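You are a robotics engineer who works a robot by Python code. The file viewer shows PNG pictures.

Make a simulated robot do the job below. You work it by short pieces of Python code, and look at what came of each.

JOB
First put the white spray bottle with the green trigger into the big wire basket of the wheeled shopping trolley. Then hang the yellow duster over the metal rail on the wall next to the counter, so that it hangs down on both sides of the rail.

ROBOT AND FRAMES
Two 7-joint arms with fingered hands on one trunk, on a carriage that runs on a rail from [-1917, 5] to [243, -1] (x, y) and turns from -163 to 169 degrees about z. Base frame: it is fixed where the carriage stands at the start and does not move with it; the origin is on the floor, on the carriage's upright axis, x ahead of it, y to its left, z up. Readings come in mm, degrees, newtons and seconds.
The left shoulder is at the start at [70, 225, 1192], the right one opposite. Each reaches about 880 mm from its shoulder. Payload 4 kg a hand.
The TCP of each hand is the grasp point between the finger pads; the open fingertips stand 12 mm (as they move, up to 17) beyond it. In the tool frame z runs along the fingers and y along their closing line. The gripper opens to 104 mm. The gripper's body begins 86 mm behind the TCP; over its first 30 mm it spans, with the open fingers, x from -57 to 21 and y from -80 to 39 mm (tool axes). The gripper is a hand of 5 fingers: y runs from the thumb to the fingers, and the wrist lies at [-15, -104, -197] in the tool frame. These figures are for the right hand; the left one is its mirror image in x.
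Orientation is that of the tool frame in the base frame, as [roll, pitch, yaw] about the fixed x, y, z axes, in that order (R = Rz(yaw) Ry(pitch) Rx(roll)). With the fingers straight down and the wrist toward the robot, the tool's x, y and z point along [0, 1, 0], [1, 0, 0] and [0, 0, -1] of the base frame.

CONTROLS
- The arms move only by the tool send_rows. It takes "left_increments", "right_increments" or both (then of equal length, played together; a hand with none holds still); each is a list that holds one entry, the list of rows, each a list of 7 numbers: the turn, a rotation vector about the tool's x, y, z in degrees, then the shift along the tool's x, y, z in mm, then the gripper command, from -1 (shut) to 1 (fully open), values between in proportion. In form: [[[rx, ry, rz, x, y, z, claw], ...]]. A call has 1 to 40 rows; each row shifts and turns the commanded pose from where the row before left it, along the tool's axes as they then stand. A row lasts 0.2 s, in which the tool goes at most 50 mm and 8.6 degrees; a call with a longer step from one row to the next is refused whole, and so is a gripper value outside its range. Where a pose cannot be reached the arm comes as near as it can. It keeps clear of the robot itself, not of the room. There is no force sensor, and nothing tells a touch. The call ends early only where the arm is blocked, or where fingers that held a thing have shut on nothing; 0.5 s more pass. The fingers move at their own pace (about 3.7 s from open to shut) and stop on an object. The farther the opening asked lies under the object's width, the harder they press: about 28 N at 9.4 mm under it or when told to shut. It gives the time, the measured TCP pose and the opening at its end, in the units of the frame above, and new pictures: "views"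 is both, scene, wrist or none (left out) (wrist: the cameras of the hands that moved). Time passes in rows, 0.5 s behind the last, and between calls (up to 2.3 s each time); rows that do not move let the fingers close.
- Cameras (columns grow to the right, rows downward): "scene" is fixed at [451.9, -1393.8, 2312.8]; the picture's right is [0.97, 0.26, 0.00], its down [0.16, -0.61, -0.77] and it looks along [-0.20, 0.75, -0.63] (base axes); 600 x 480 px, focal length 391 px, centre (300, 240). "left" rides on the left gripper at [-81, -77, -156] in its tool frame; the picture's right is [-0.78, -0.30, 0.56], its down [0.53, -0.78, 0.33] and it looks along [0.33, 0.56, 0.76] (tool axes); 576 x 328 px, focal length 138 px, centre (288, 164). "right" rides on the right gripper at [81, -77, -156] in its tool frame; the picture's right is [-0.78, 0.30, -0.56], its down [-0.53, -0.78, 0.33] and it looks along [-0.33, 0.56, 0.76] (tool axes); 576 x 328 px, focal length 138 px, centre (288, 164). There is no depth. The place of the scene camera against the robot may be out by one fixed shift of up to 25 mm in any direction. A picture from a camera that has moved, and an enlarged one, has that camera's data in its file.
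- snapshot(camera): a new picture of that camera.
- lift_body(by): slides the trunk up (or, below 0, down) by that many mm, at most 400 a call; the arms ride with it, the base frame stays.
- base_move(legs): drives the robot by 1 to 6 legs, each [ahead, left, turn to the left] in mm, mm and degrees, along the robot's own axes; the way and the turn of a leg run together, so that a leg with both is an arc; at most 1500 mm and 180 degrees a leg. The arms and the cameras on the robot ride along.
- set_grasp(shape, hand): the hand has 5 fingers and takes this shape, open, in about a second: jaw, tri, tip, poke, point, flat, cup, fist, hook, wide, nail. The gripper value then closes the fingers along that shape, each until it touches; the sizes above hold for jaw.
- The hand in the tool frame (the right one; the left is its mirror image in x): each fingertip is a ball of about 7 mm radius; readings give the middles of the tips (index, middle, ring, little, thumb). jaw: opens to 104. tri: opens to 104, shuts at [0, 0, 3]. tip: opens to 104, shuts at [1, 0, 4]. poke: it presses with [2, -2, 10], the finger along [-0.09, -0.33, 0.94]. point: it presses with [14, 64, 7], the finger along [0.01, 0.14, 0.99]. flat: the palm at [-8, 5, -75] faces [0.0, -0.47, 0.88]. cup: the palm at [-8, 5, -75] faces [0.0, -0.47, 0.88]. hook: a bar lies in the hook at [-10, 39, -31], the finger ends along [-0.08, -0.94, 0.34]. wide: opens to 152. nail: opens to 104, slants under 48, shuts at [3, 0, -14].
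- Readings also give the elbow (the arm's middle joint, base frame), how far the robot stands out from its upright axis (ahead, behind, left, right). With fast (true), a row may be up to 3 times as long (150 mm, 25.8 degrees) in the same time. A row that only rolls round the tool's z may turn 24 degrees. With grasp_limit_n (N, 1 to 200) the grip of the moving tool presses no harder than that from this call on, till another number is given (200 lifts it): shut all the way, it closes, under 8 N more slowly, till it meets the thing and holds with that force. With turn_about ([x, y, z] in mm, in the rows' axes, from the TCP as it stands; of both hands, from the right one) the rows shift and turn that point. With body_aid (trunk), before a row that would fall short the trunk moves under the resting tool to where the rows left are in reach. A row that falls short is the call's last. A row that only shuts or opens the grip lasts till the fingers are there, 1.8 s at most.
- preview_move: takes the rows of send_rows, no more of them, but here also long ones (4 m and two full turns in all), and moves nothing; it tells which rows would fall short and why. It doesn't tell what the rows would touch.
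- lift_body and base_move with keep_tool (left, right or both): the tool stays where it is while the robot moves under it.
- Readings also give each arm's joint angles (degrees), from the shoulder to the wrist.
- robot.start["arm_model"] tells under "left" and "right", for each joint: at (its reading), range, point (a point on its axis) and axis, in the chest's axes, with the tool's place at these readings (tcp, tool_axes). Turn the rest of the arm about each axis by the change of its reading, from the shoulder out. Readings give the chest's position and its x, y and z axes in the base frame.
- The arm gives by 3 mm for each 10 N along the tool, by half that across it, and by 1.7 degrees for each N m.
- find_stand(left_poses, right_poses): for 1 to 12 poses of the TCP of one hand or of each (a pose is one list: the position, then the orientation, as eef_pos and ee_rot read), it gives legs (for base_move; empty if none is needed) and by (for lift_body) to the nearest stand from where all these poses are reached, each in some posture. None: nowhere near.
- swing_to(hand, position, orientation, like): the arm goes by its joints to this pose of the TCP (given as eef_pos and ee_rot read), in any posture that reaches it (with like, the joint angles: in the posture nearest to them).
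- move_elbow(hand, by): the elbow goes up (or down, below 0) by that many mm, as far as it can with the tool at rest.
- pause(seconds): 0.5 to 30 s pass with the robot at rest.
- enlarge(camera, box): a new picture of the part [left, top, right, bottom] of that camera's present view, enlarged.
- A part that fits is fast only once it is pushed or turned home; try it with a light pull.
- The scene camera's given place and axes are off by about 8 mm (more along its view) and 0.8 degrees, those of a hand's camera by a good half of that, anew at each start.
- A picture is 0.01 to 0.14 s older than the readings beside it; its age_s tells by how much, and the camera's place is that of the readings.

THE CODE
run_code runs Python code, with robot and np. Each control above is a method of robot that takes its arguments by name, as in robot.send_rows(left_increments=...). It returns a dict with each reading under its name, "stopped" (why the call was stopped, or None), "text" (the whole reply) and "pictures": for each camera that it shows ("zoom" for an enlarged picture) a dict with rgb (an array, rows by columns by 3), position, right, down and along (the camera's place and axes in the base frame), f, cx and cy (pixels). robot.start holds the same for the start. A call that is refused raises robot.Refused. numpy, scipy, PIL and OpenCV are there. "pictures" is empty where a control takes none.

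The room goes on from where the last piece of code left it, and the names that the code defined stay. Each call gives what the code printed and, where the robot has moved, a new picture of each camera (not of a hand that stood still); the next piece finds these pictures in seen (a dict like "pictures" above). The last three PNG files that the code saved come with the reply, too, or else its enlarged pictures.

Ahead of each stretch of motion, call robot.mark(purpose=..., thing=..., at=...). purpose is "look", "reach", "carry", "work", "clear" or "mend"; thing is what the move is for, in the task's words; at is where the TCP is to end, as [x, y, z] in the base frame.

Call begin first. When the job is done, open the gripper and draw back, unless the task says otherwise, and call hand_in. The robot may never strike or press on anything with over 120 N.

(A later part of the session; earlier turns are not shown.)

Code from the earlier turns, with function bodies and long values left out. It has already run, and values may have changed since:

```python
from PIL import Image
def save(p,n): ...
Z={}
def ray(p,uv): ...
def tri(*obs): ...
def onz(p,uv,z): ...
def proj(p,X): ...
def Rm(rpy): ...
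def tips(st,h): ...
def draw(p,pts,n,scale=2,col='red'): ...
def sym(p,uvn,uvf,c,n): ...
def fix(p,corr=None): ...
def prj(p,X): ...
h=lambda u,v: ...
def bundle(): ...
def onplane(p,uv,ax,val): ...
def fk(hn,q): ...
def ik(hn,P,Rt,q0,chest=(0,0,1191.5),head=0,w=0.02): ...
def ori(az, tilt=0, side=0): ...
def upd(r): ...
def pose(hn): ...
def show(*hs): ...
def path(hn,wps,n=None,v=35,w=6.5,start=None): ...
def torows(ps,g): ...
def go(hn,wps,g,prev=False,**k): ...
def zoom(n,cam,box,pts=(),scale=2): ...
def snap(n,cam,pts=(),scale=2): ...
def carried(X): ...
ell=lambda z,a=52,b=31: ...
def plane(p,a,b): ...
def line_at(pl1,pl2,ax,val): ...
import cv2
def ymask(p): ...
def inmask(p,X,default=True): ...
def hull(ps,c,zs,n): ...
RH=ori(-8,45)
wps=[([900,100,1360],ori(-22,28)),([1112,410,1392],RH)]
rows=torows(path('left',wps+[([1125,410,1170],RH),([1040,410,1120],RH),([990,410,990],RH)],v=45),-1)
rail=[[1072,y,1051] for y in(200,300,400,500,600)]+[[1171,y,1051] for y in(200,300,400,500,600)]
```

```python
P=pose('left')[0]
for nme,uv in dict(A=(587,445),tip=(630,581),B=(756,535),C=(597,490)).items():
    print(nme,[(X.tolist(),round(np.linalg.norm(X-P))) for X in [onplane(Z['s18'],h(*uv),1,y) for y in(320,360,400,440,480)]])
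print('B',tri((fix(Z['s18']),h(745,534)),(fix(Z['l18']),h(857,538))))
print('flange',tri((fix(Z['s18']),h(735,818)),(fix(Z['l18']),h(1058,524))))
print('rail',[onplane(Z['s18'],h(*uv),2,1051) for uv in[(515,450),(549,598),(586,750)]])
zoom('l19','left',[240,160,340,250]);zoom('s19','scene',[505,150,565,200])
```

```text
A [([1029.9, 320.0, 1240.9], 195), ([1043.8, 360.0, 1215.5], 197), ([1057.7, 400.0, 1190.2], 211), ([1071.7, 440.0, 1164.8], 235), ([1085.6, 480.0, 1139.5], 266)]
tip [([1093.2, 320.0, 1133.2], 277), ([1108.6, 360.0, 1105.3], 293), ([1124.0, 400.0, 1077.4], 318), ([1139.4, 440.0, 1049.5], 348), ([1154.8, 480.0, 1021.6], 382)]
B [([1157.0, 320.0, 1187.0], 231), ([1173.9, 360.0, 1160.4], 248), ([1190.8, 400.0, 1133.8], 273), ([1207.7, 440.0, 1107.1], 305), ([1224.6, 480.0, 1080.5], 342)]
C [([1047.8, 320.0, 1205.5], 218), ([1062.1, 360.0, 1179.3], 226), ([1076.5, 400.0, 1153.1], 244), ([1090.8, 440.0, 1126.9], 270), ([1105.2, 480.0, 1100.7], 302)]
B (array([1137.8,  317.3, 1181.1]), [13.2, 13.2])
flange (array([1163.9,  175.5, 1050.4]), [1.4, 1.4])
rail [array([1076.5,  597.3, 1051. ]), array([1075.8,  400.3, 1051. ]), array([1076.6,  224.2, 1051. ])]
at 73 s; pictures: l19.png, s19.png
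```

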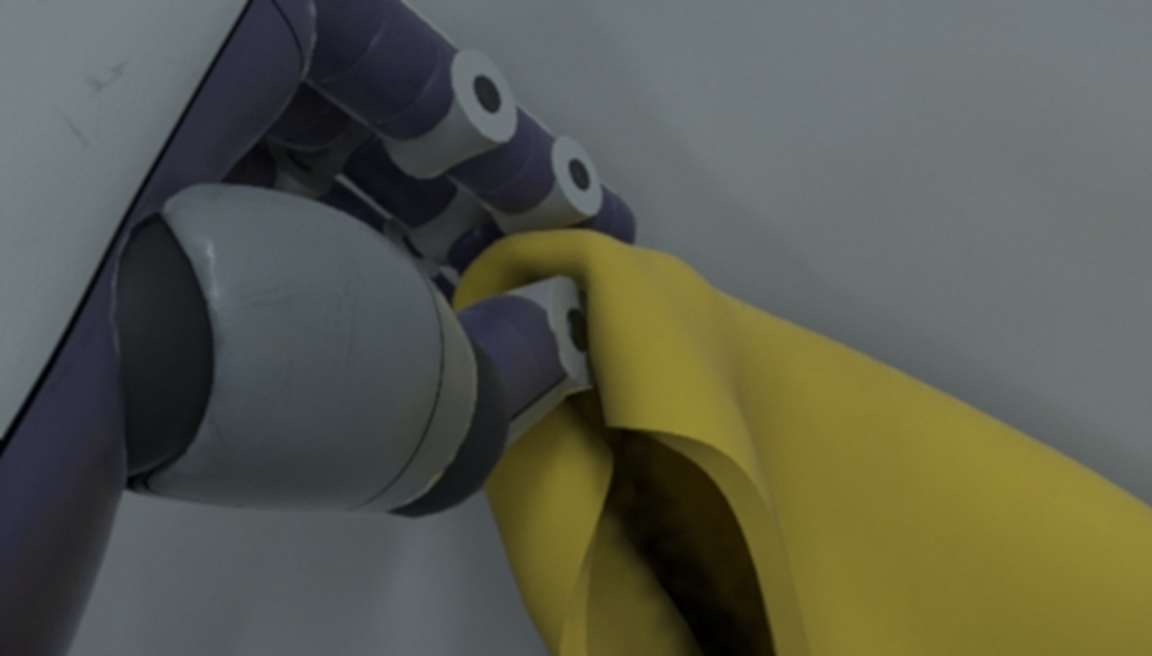

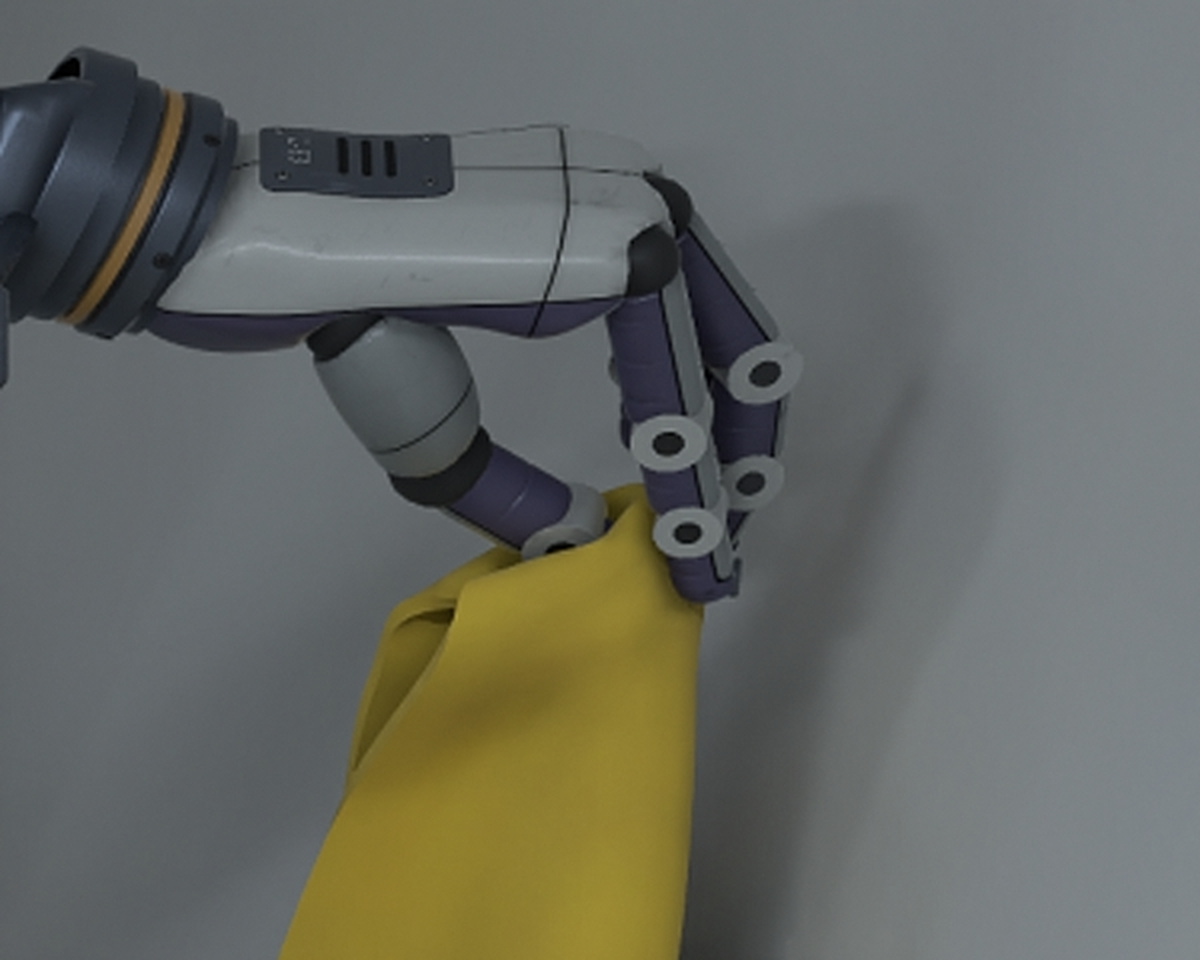

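```python
RH=ori(-11,50)
r=go('left',[([1128,415,1340],RH),([1138,420,1285],RH)],-1,n=8)
rail=[[1075,y,1051] for y in(200,300,400,500,600)]
zoom('s20','scene',[470,165,570,275],rail)
snap('l20','left',rail)
```

```text
stopped None t 75.6 base [243.4, 1.5, -11.9] chest [243.8, -0.4, 1189.1]
left [1138.4, 420.2, 1283.6] [129.9, 0.2, 79.2] w 0.1 q [87.6, 43.9, -22.2, 32.4, 73.7, -41.0, -39.9] el [653.9, 378.1, 1197.3] tips [[-7.7, 5.1, 5.0], [14.4, 4.0, 4.7], [26.4, -1.6, 1.9], [43.9, 2.5, -12.1], [0.6, -9.6, 3.1]]
at 76 s; pictures: scene, left, s20.png, l20.png
```

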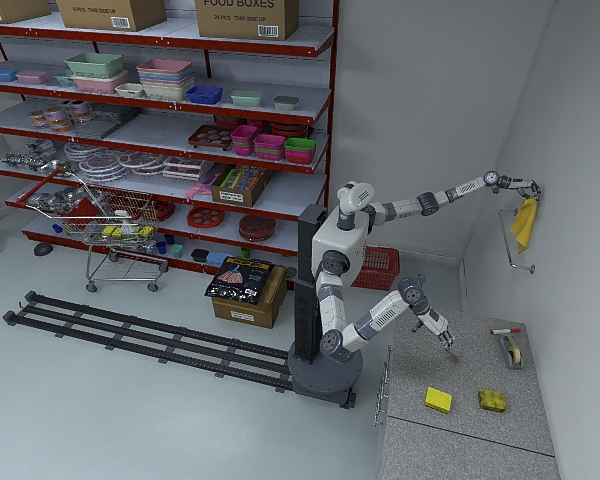

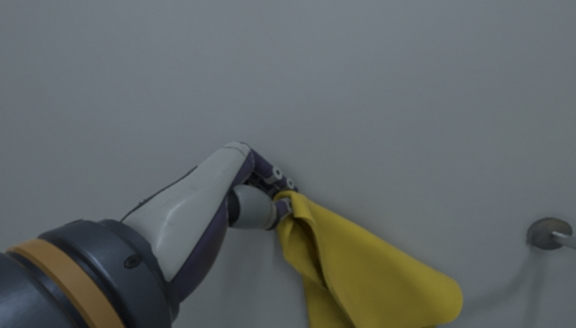

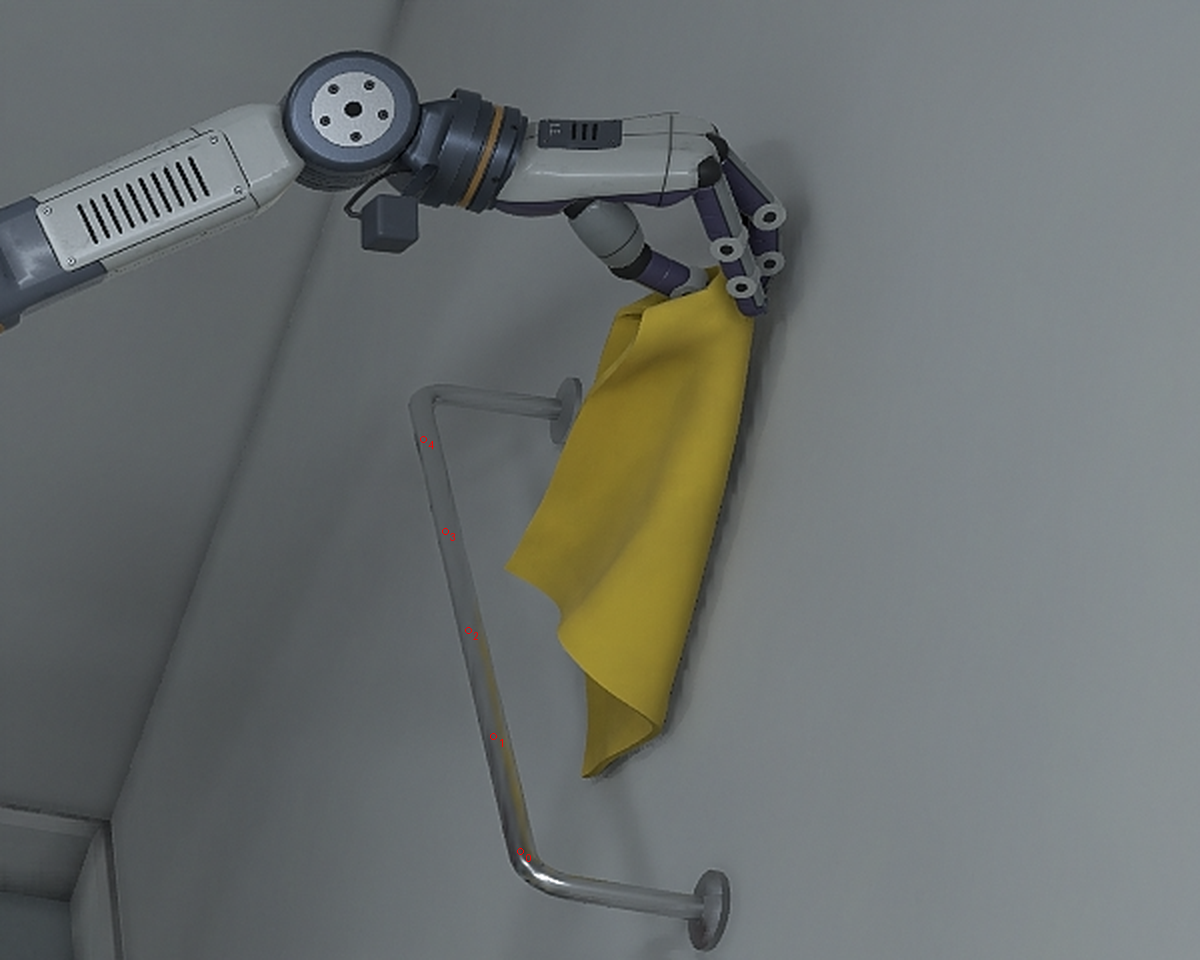

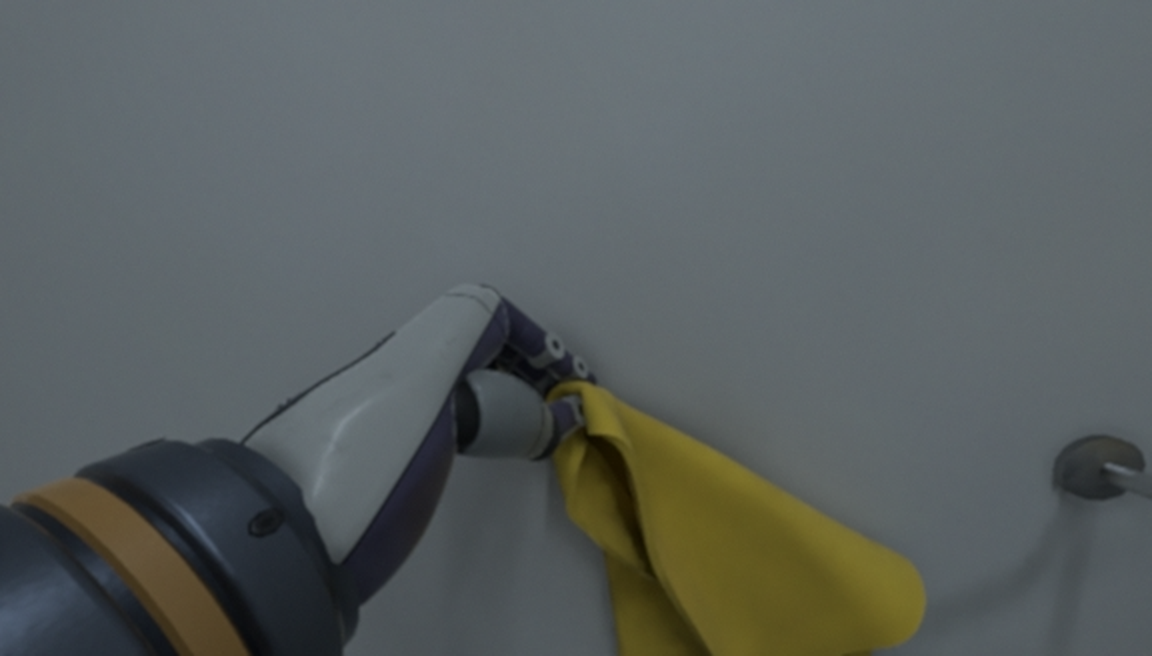

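```python
RE=ori(-4,52)
wps=[([1134,420,1225],RH),([1105,420,1198],RH),([1040,418,1192],RH),([980,415,1157],ori(-8,50)),([945,412,1092],ori(-6,51)),([944,410,1022],RE),([990,410,950],RE)]
robot.mark(purpose='carry',thing='yellow duster',at=[990,410,950])
go('left',wps,-1,prev=True,v=22)
r=go('left',wps,-1,v=22)
zoom('s21','scene',[450,195,550,285],rail)
snap('l21','left',rail)
```

```text
24 every row is in reach
left fingertips at the last pose, as now bent (base frame): [[997.0, 403.0, 951.0], [998.0, 424.0, 950.0], [993.0, 437.0, 949.0], [985.0, 454.0, 959.0], [987.0, 412.0, 940.0]]
stopped None t 81.2 base [243.3, 1.5, -11.9] chest [243.8, -0.4, 1189.5]
left [989.8, 411.1, 949.1] [127.9, -0.4, 85.8] w 0.1 q [5.2, 50.5, 3.7, 84.1, 41.0, -5.2, 8.4] el [452.6, 452.7, 978.0] tips [[-7.7, 4.8, 5.7], [14.4, 4.0, 4.7], [26.4, -1.6, 1.9], [43.9, 2.5, -12.1], [1.2, -8.5, 2.3]]
at 82 s; pictures: scene, left, s21.png, l21.png
```

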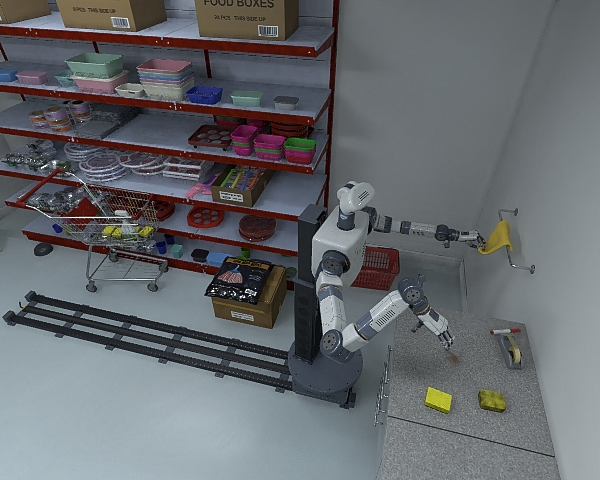

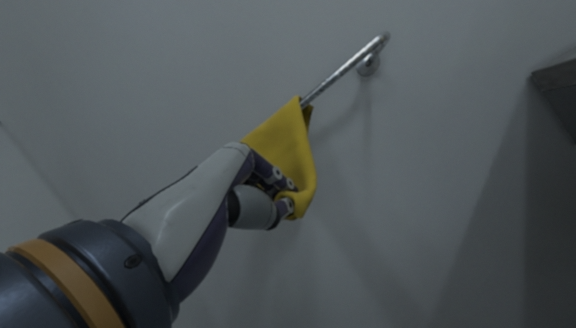

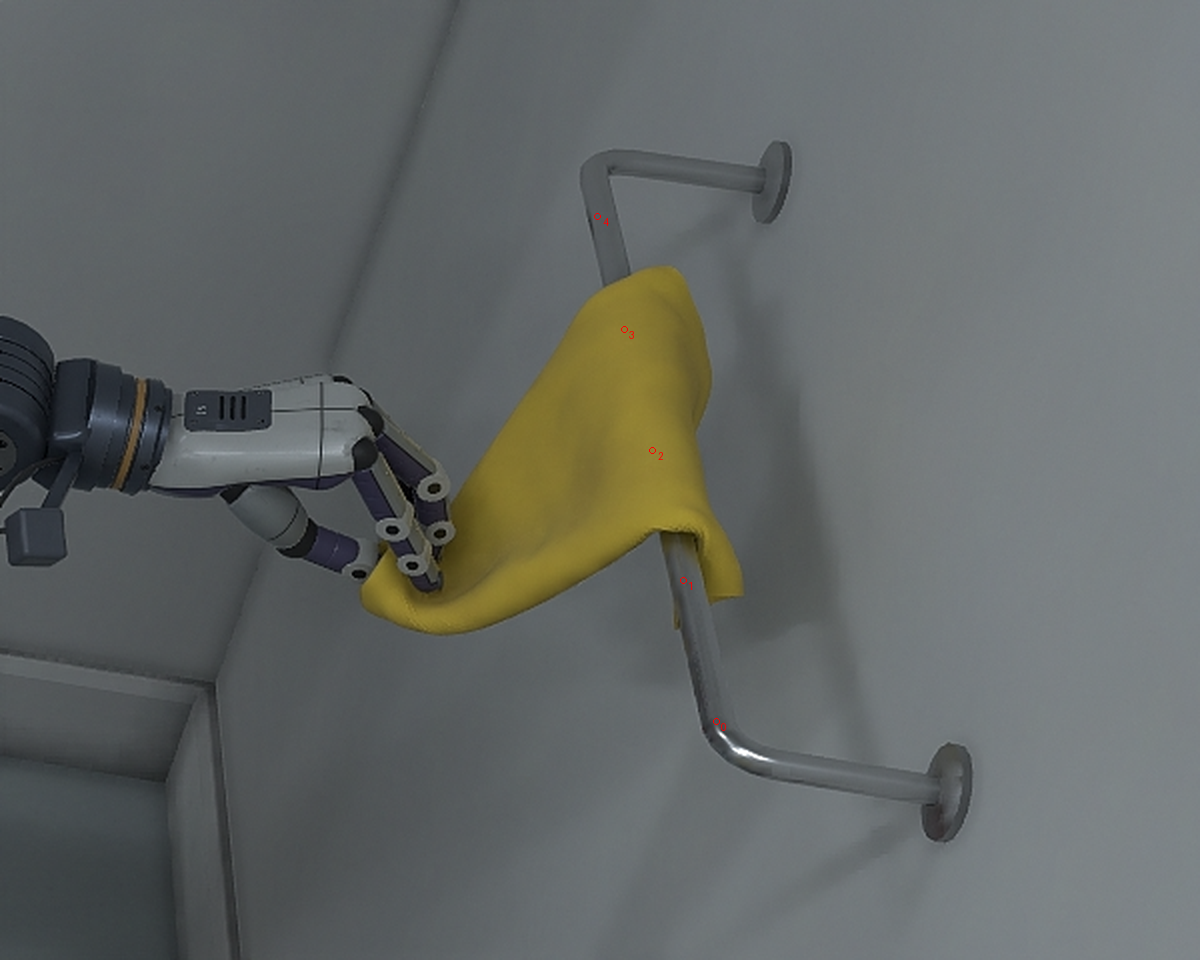

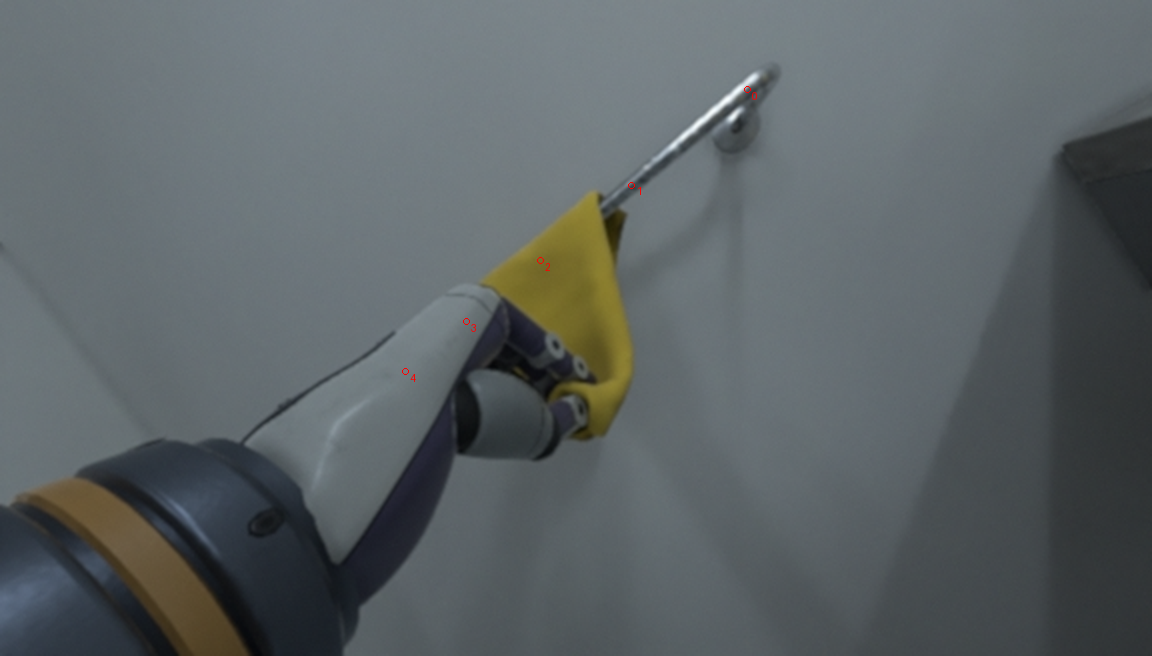

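```python
for nme,uv in dict(tip=(678,629),B=(742,596),C=(672,268),C2=(711,380),low=(445,633)).items():
    print(nme,[onplane(Z['s21'],h(*uv),0,x).tolist() for x in((1085,1095,1105,1115,1130) if nme!='low' else (1000,1010,1020))])
print('B',tri((fix(Z['s21']),h(738,598)),(fix(Z['l21']),h(626,213))))
zoom('s22','scene',[470,212,530,262]);zoom('l22','left',[240,85,340,230])
```

```text
tip [[1085.0, 308.0, 1016.1], [1095.0, 334.1, 995.9], [1105.0, 360.2, 975.8], [1115.0, 386.3, 955.7], [1130.0, 425.5, 925.5]]
B [[1085.0, 257.1, 1079.7], [1095.0, 282.4, 1060.6], [1105.0, 307.7, 1041.4], [1115.0, 333.0, 1022.3], [1130.0, 371.0, 993.6]]
C [[1085.0, 500.2, 1091.1], [1095.0, 529.3, 1072.1], [1105.0, 558.3, 1053.1], [1115.0, 587.4, 1034.2], [1130.0, 631.0, 1005.7]]
C2 [[1085.0, 394.8, 1100.3], [1095.0, 422.2, 1081.4], [1105.0, 449.7, 1062.6], [1115.0, 477.1, 1043.8], [1130.0, 518.2, 1015.5]]
low [[1000.0, 346.1, 961.9], [1010.0, 376.8, 937.8], [1020.0, 407.5, 913.7]]
B (array([1104.5,  311.6, 1040. ]), [2.4, 2.4])
at 84 s; pictures: s22.png, l22.png
```

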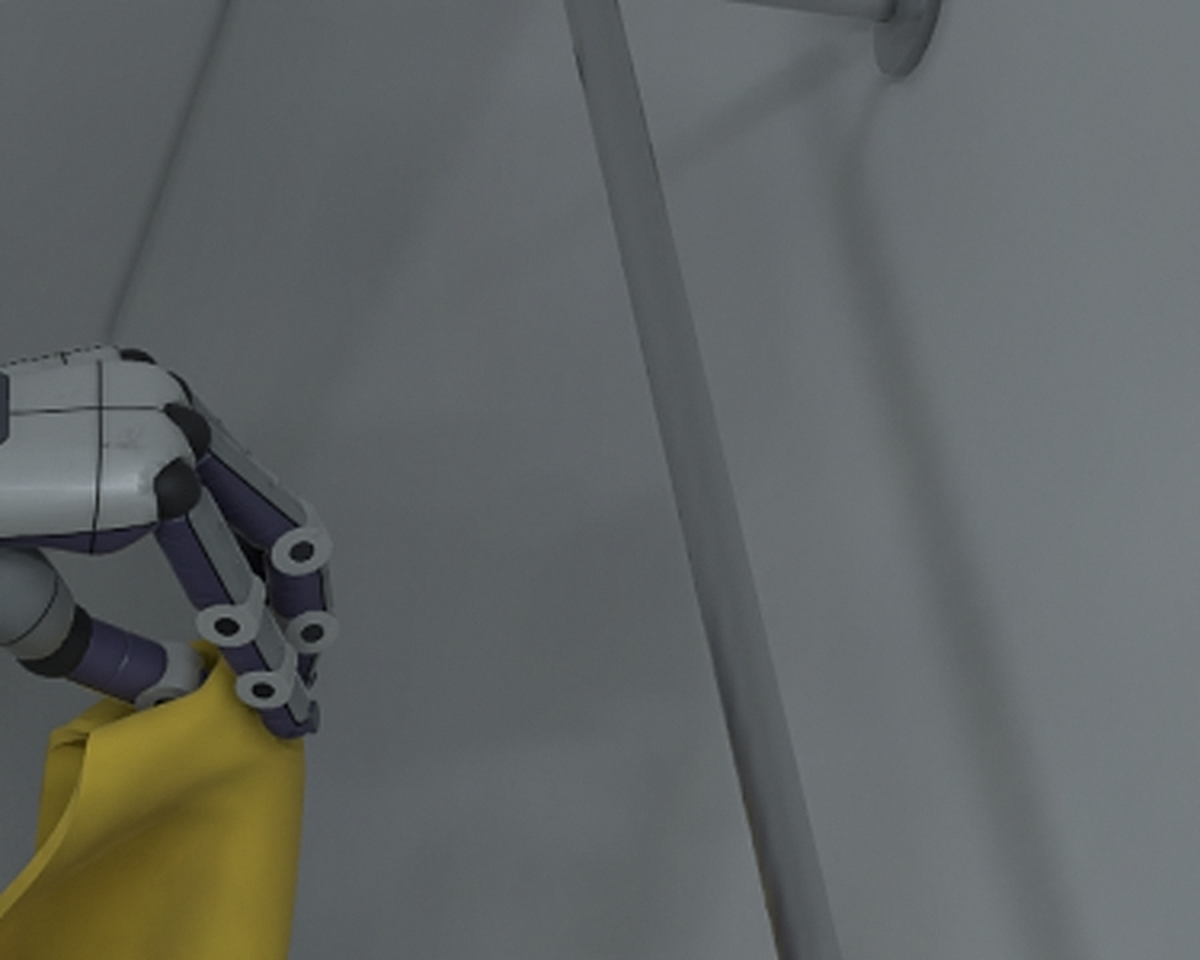

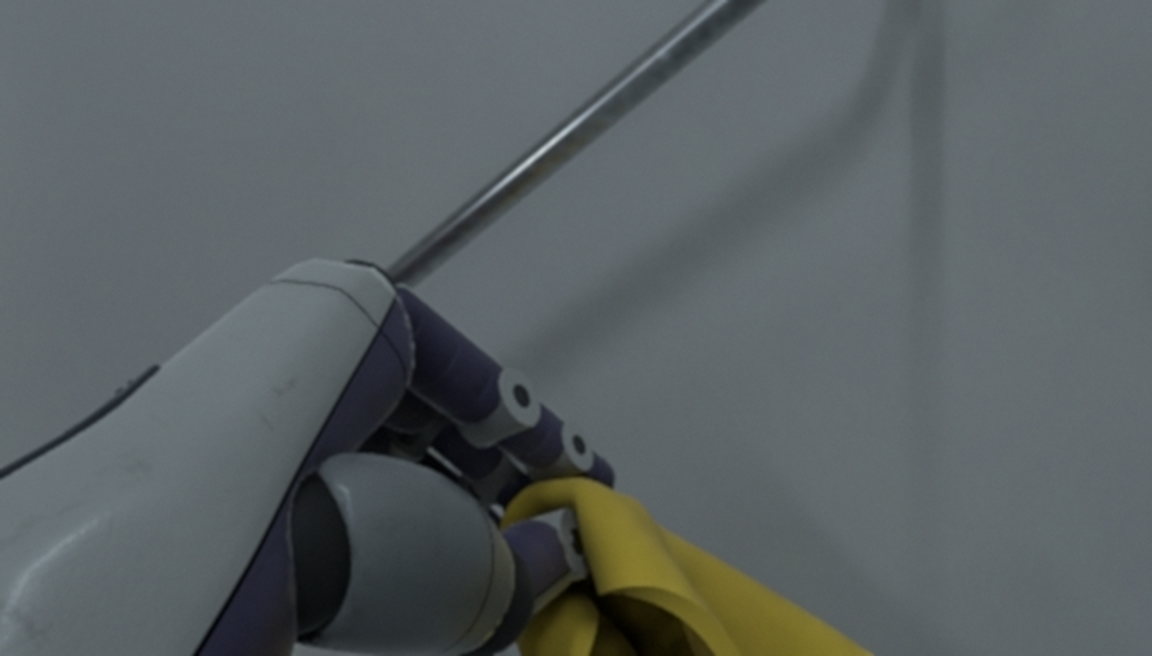

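```python
P20=np.array([1138.4,420.2,1283.6])
for x in(1150,1158,1165):
    X=onplane(Z['s20'],h(583,777),0,x);B=onplane(Z['s20'],h(664,728),0,x);print(x,X,np.linalg.norm(X-P20).round(),B,np.linalg.norm(B-P20).round())
c=onplane(Z['r15'],h(950,294),2,871.5);print('far corner after pinch',c,np.linalg.norm(c[:2]-[666,-118]),onplane(Z['r14'],h(1019,265),2,871.5))
g=np.linspace(0,282,142);X,Y=np.meshgrid(g,g)
for d in(85,95,105,115):
    a=d/2**.5;r_=np.hypot(X-a,Y-a);th=np.degrees(np.arctan2(X-Y,X+Y-2*a));al=32
    t2=np.abs((th+al)%(4*al)-2*al)-al;sx=r_*np.cos(np.radians(t2))
    print(d,np.percentile(sx,[30,40,50,60,70]).round())
zoom('s23','scene',[430,215,520,305]);snap('l23','left')
```

```text
1150 [1150.   351.4  993. ] 299.0 [1150.   283.6 1087.5] 239.0
1158 [1158.   370.9  978.1] 310.0 [1158.   302.3 1073.7] 242.0
1165 [1165.   387.9  965.1] 321.0 [1165.   318.7 1061.6] 246.0
far corner after pinch [ 852.8 -313.4  871.5] 270.3246196704991 [ 896.6 -343.9  871.5]
85 [ 99. 124. 146. 165. 183.]
95 [ 93. 117. 138. 158. 176.]
105 [ 87. 110. 131. 151. 169.]
115 [ 83. 104. 125. 144. 162.]
at 87 s; pictures: s23.png, l23.png
```

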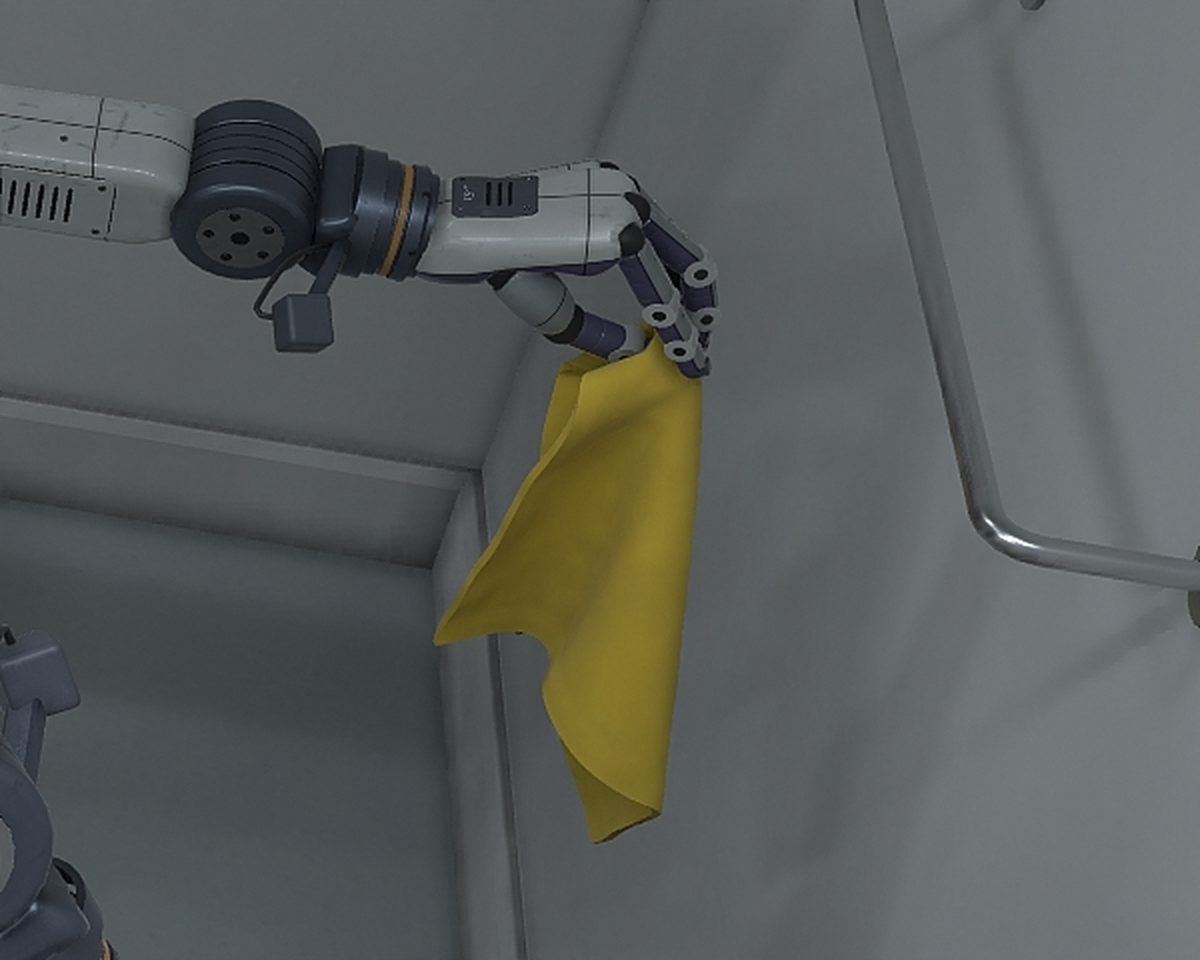

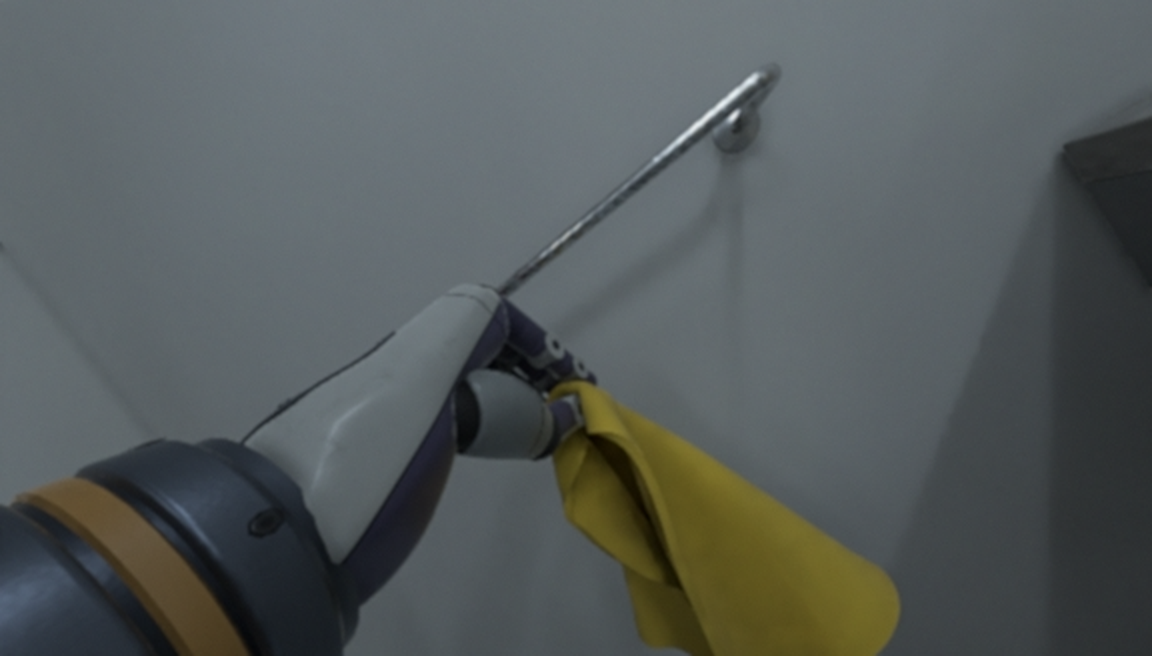

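```python
P=pose('left')[0]
for nme,uv in dict(A=(436,643),tip=(594,842),B=(661,812)).items():
    print(nme,[((X-P).round().tolist(),round(np.linalg.norm(X-P))) for X in [onplane(Z['s23'],h(*uv),1,y) for y in(300,330,360,390,420,450)]])
robot.mark(purpose='mend',thing='yellow duster',at=[1006,412,982])
RH=ori(-11,62)
wps=[([992,412,1200],ori(-7,55)),([1025,414,1365],ori(-9,58)),([1090,417,1392],RH),([1131,420,1355],RH),([1141,420,1305],RH)]
go('left',wps,-1,prev=True,v=30)
rows=torows(path('left',wps,v=30),-1)
if robot.preview_move(left_increments=[rows])['text'].startswith('every row'):
    r=go('left',wps,-1,v=30)
    zoom('s24','scene',[470,165,570,275],rail)
    snap('l24','left',rail)
```

```text
A [([-89.0, -111.0, -122.0], 187), ([-80.0, -81.0, -148.0], 187), ([-72.0, -51.0, -175.0], 196), ([-64.0, -21.0, -202.0], 213), ([-56.0, 9.0, -228.0], 235), ([-47.0, 39.0, -255.0], 262)]
tip [([20.0, -111.0, -240.0], 266), ([30.0, -81.0, -269.0], 283), ([40.0, -51.0, -298.0], 305), ([51.0, -21.0, -327.0], 331), ([61.0, 9.0, -355.0], 361), ([71.0, 39.0, -384.0], 392)]
B [([45.0, -111.0, -211.0], 243), ([56.0, -81.0, -239.0], 259), ([66.0, -51.0, -267.0], 280), ([77.0, -21.0, -296.0], 306), ([88.0, 9.0, -324.0], 335), ([98.0, 39.0, -352.0], 367)]
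22 every row is in reach
left fingertips at the last pose, as now bent (base frame): [[1147.0, 413.0, 1307.0], [1151.0, 433.0, 1307.0], [1148.0, 447.0, 1304.0], [1141.0, 465.0, 1313.0], [1141.0, 422.0, 1296.0]]
stopped None t 91.9 base [243.3, 1.5, -11.9] chest [243.8, -0.3, 1189.5]
left [1140.4, 422.3, 1306.6] [117.9, 0.3, 79.2] w 0.1 q [81.2, 42.9, -11.9, 36.7, 81.9, -34.3, -51.3] el [652.4, 374.4, 1170.7] tips [[-6.9, 6.1, 5.1], [14.4, 4.0, 4.7], [26.4, -1.6, 1.9], [43.9, 2.5, -12.1], [1.2, -8.5, 2.3]]
at 92 s; pictures: scene, left, s24.png, l24.png
```

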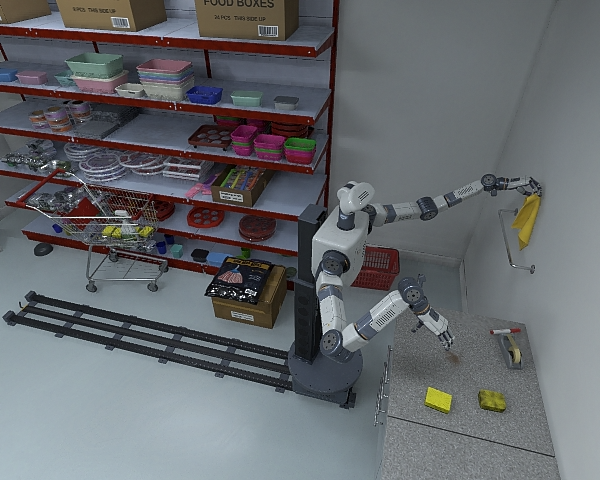

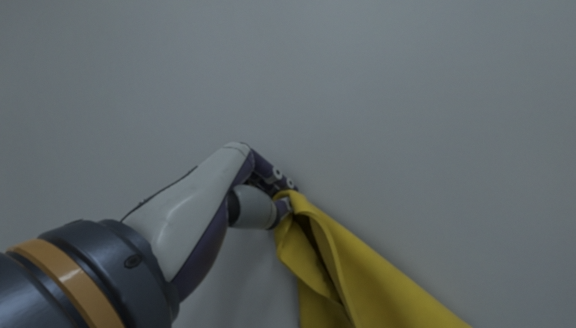

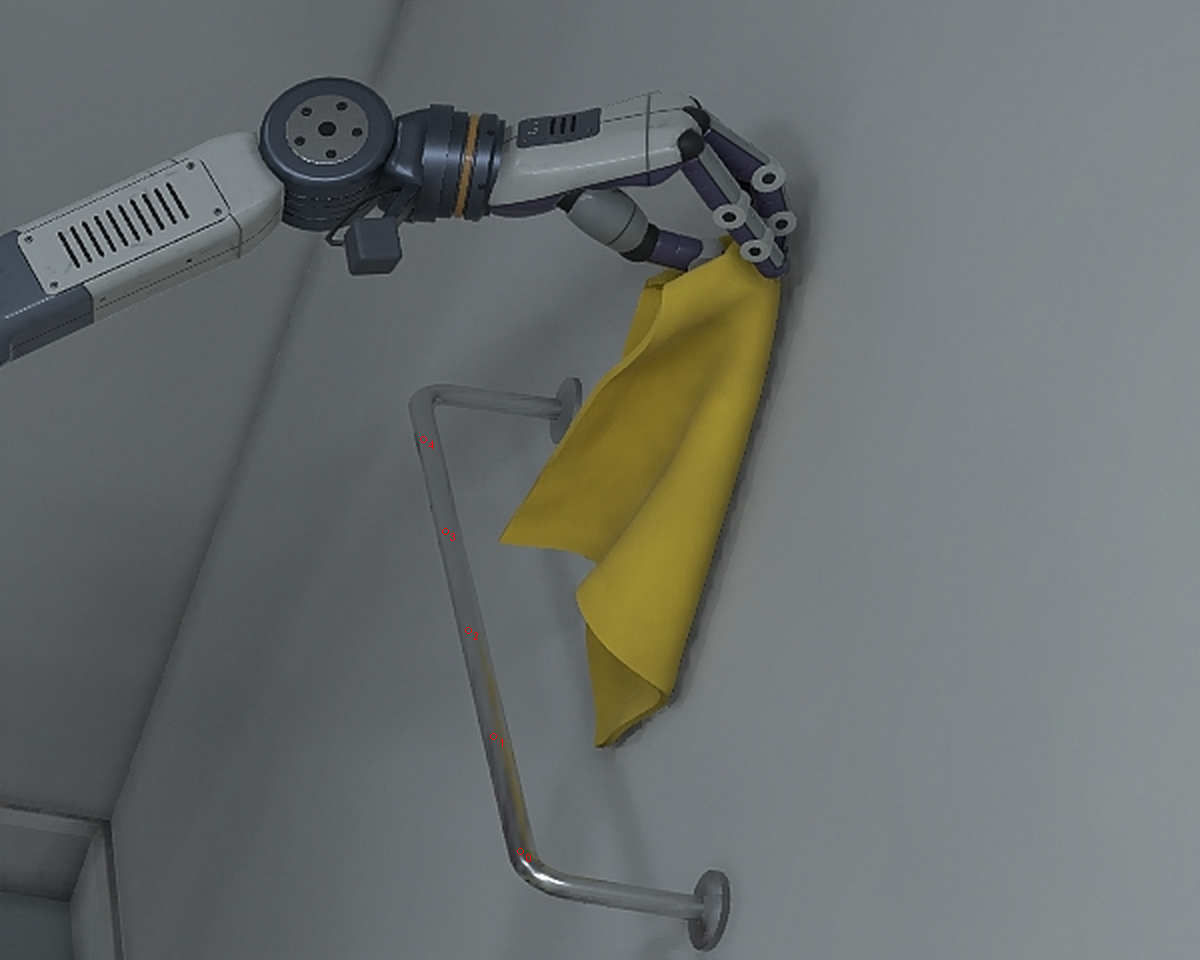

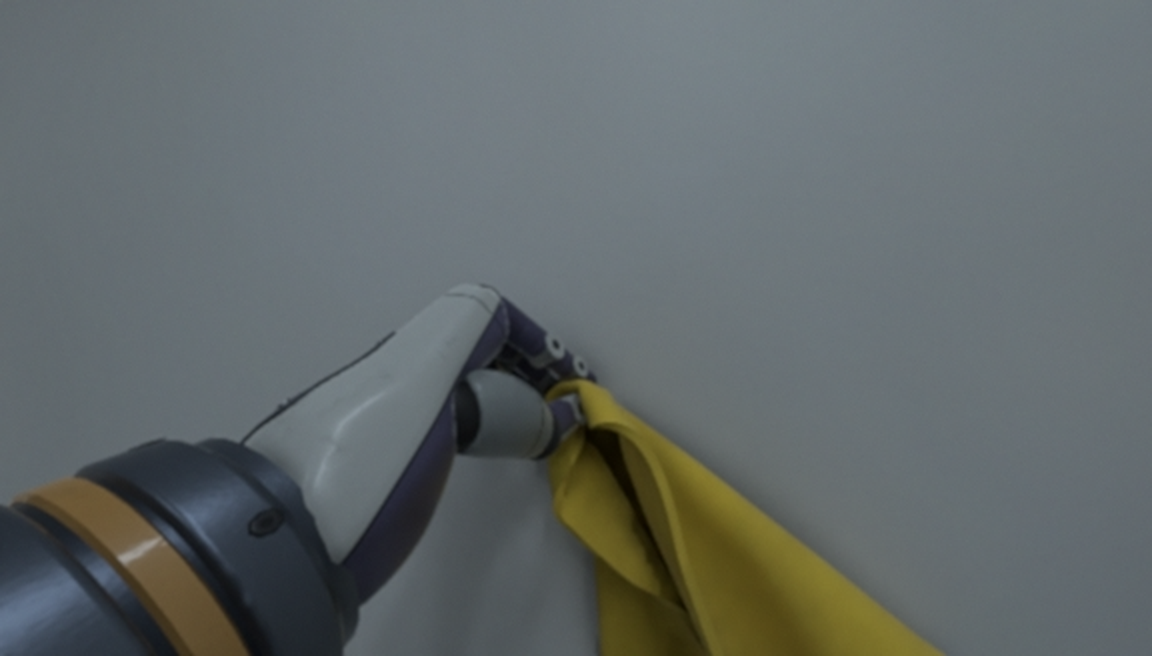

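```python
print([onplane(Z['s24'],h(499,541),2,z).tolist() for z in(1075,1088,1100)])
r=go('left',[([1141,412,1245],RH),([1128,410,1185],RH),([1100,410,1175],RH)],-1,v=20)
zoom('s25','scene',[470,185,570,285],rail)
snap('l25','left',rail)
```

```text
[[1093.1, 462.3, 1075.0], [1086.2, 443.0, 1088.0], [1079.9, 425.2, 1100.0]]
stopped None t 97.1 base [243.4, 1.5, -11.9] chest [243.7, -0.2, 1191.4]
left [1100.6, 408.2, 1174.4] [118.3, -0.2, 78.9] w 0.1 q [48.7, 47.8, -3.6, 61.9, 88.2, -24.8, -46.2] el [591.7, 411.8, 1052.9] tips [[-6.9, 6.1, 5.1], [14.4, 4.0, 4.7], [26.4, -1.6, 1.9], [43.9, 2.5, -12.1], [1.2, -8.5, 2.3]]
at 97 s; pictures: scene, left, s25.png, l25.png
```

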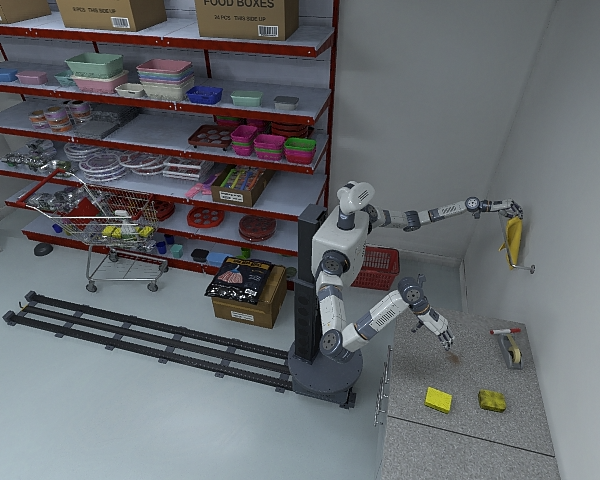

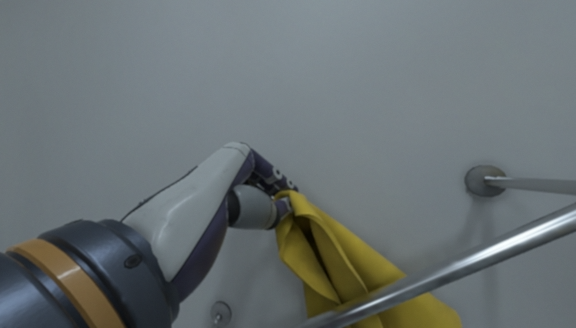

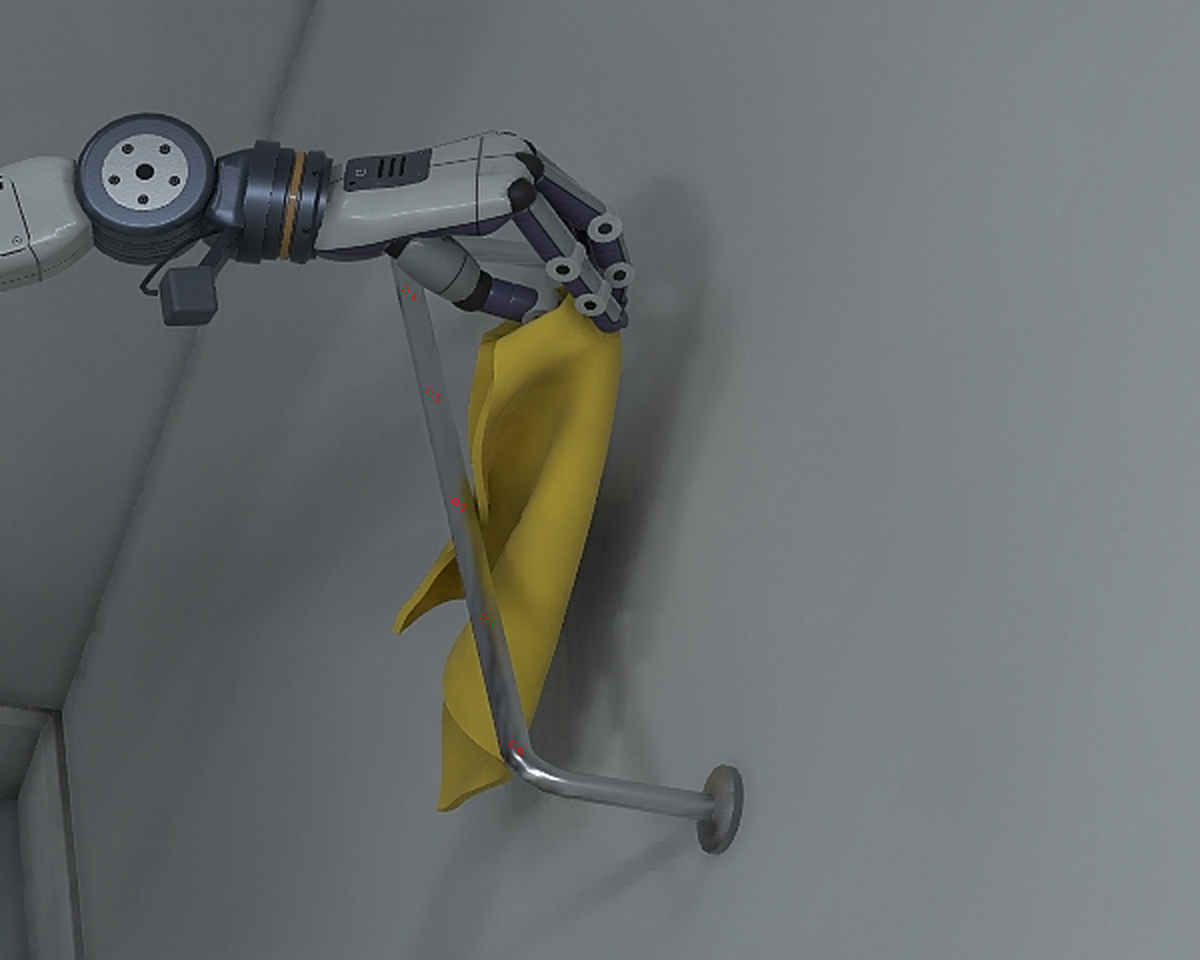

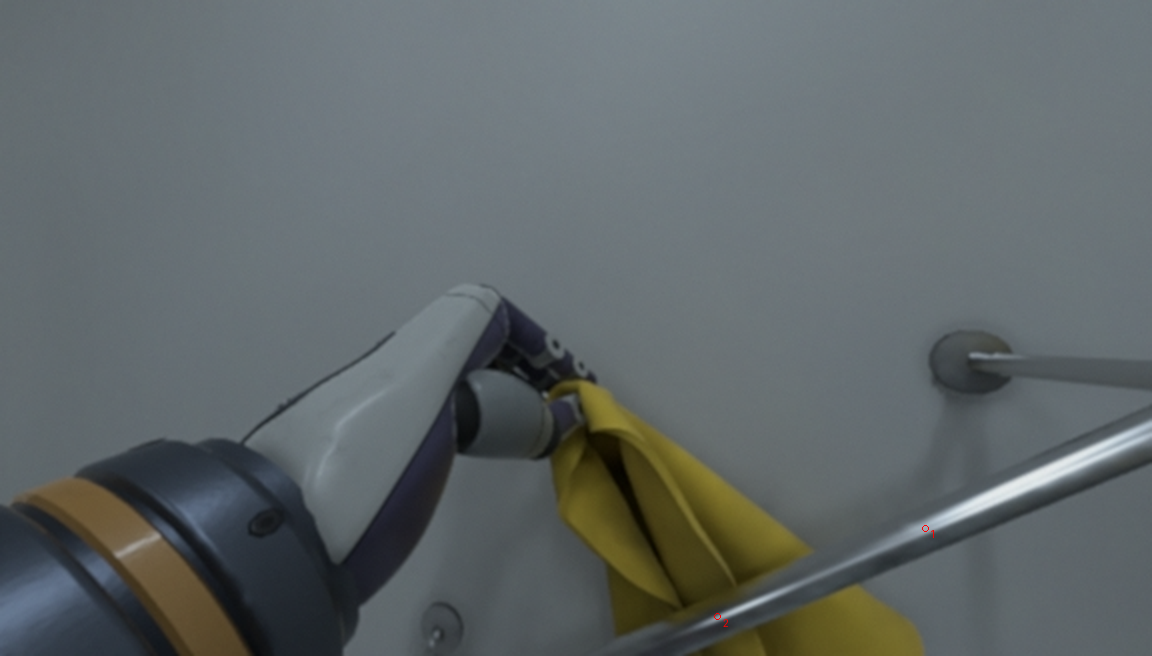

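```python
def arc(a,D,y=408): return [1075+D*np.cos(np.radians(a)),y,1051+D*np.sin(np.radians(a))]
RE=ori(-4,72)
wps=[(arc(105,122),ori(-10,63)),(arc(135,113),ori(-8,66)),(arc(170,104),ori(-6,69)),(arc(205,98),RE)]
r=go('left',wps,-1,v=18)
zoom('s26','scene',[460,200,550,280],rail)
snap('l26','left',rail)
```

```text
stopped None t 103.3 base [243.4, 1.5, -11.9] chest [243.7, 0.0, 1190.9]
left [986.7, 408.0, 1007.7] [108.0, 0.4, 85.9] w 0.1 q [4.6, 55.1, -4.1, 82.9, 66.8, 22.3, -11.7] el [452.4, 471.4, 998.5] tips [[-6.9, 6.1, 5.1], [14.4, 4.0, 4.7], [26.4, -1.6, 1.9], [43.9, 2.5, -12.1], [1.2, -8.5, 2.3]]
at 104 s; pictures: scene, left, s26.png, l26.png
```

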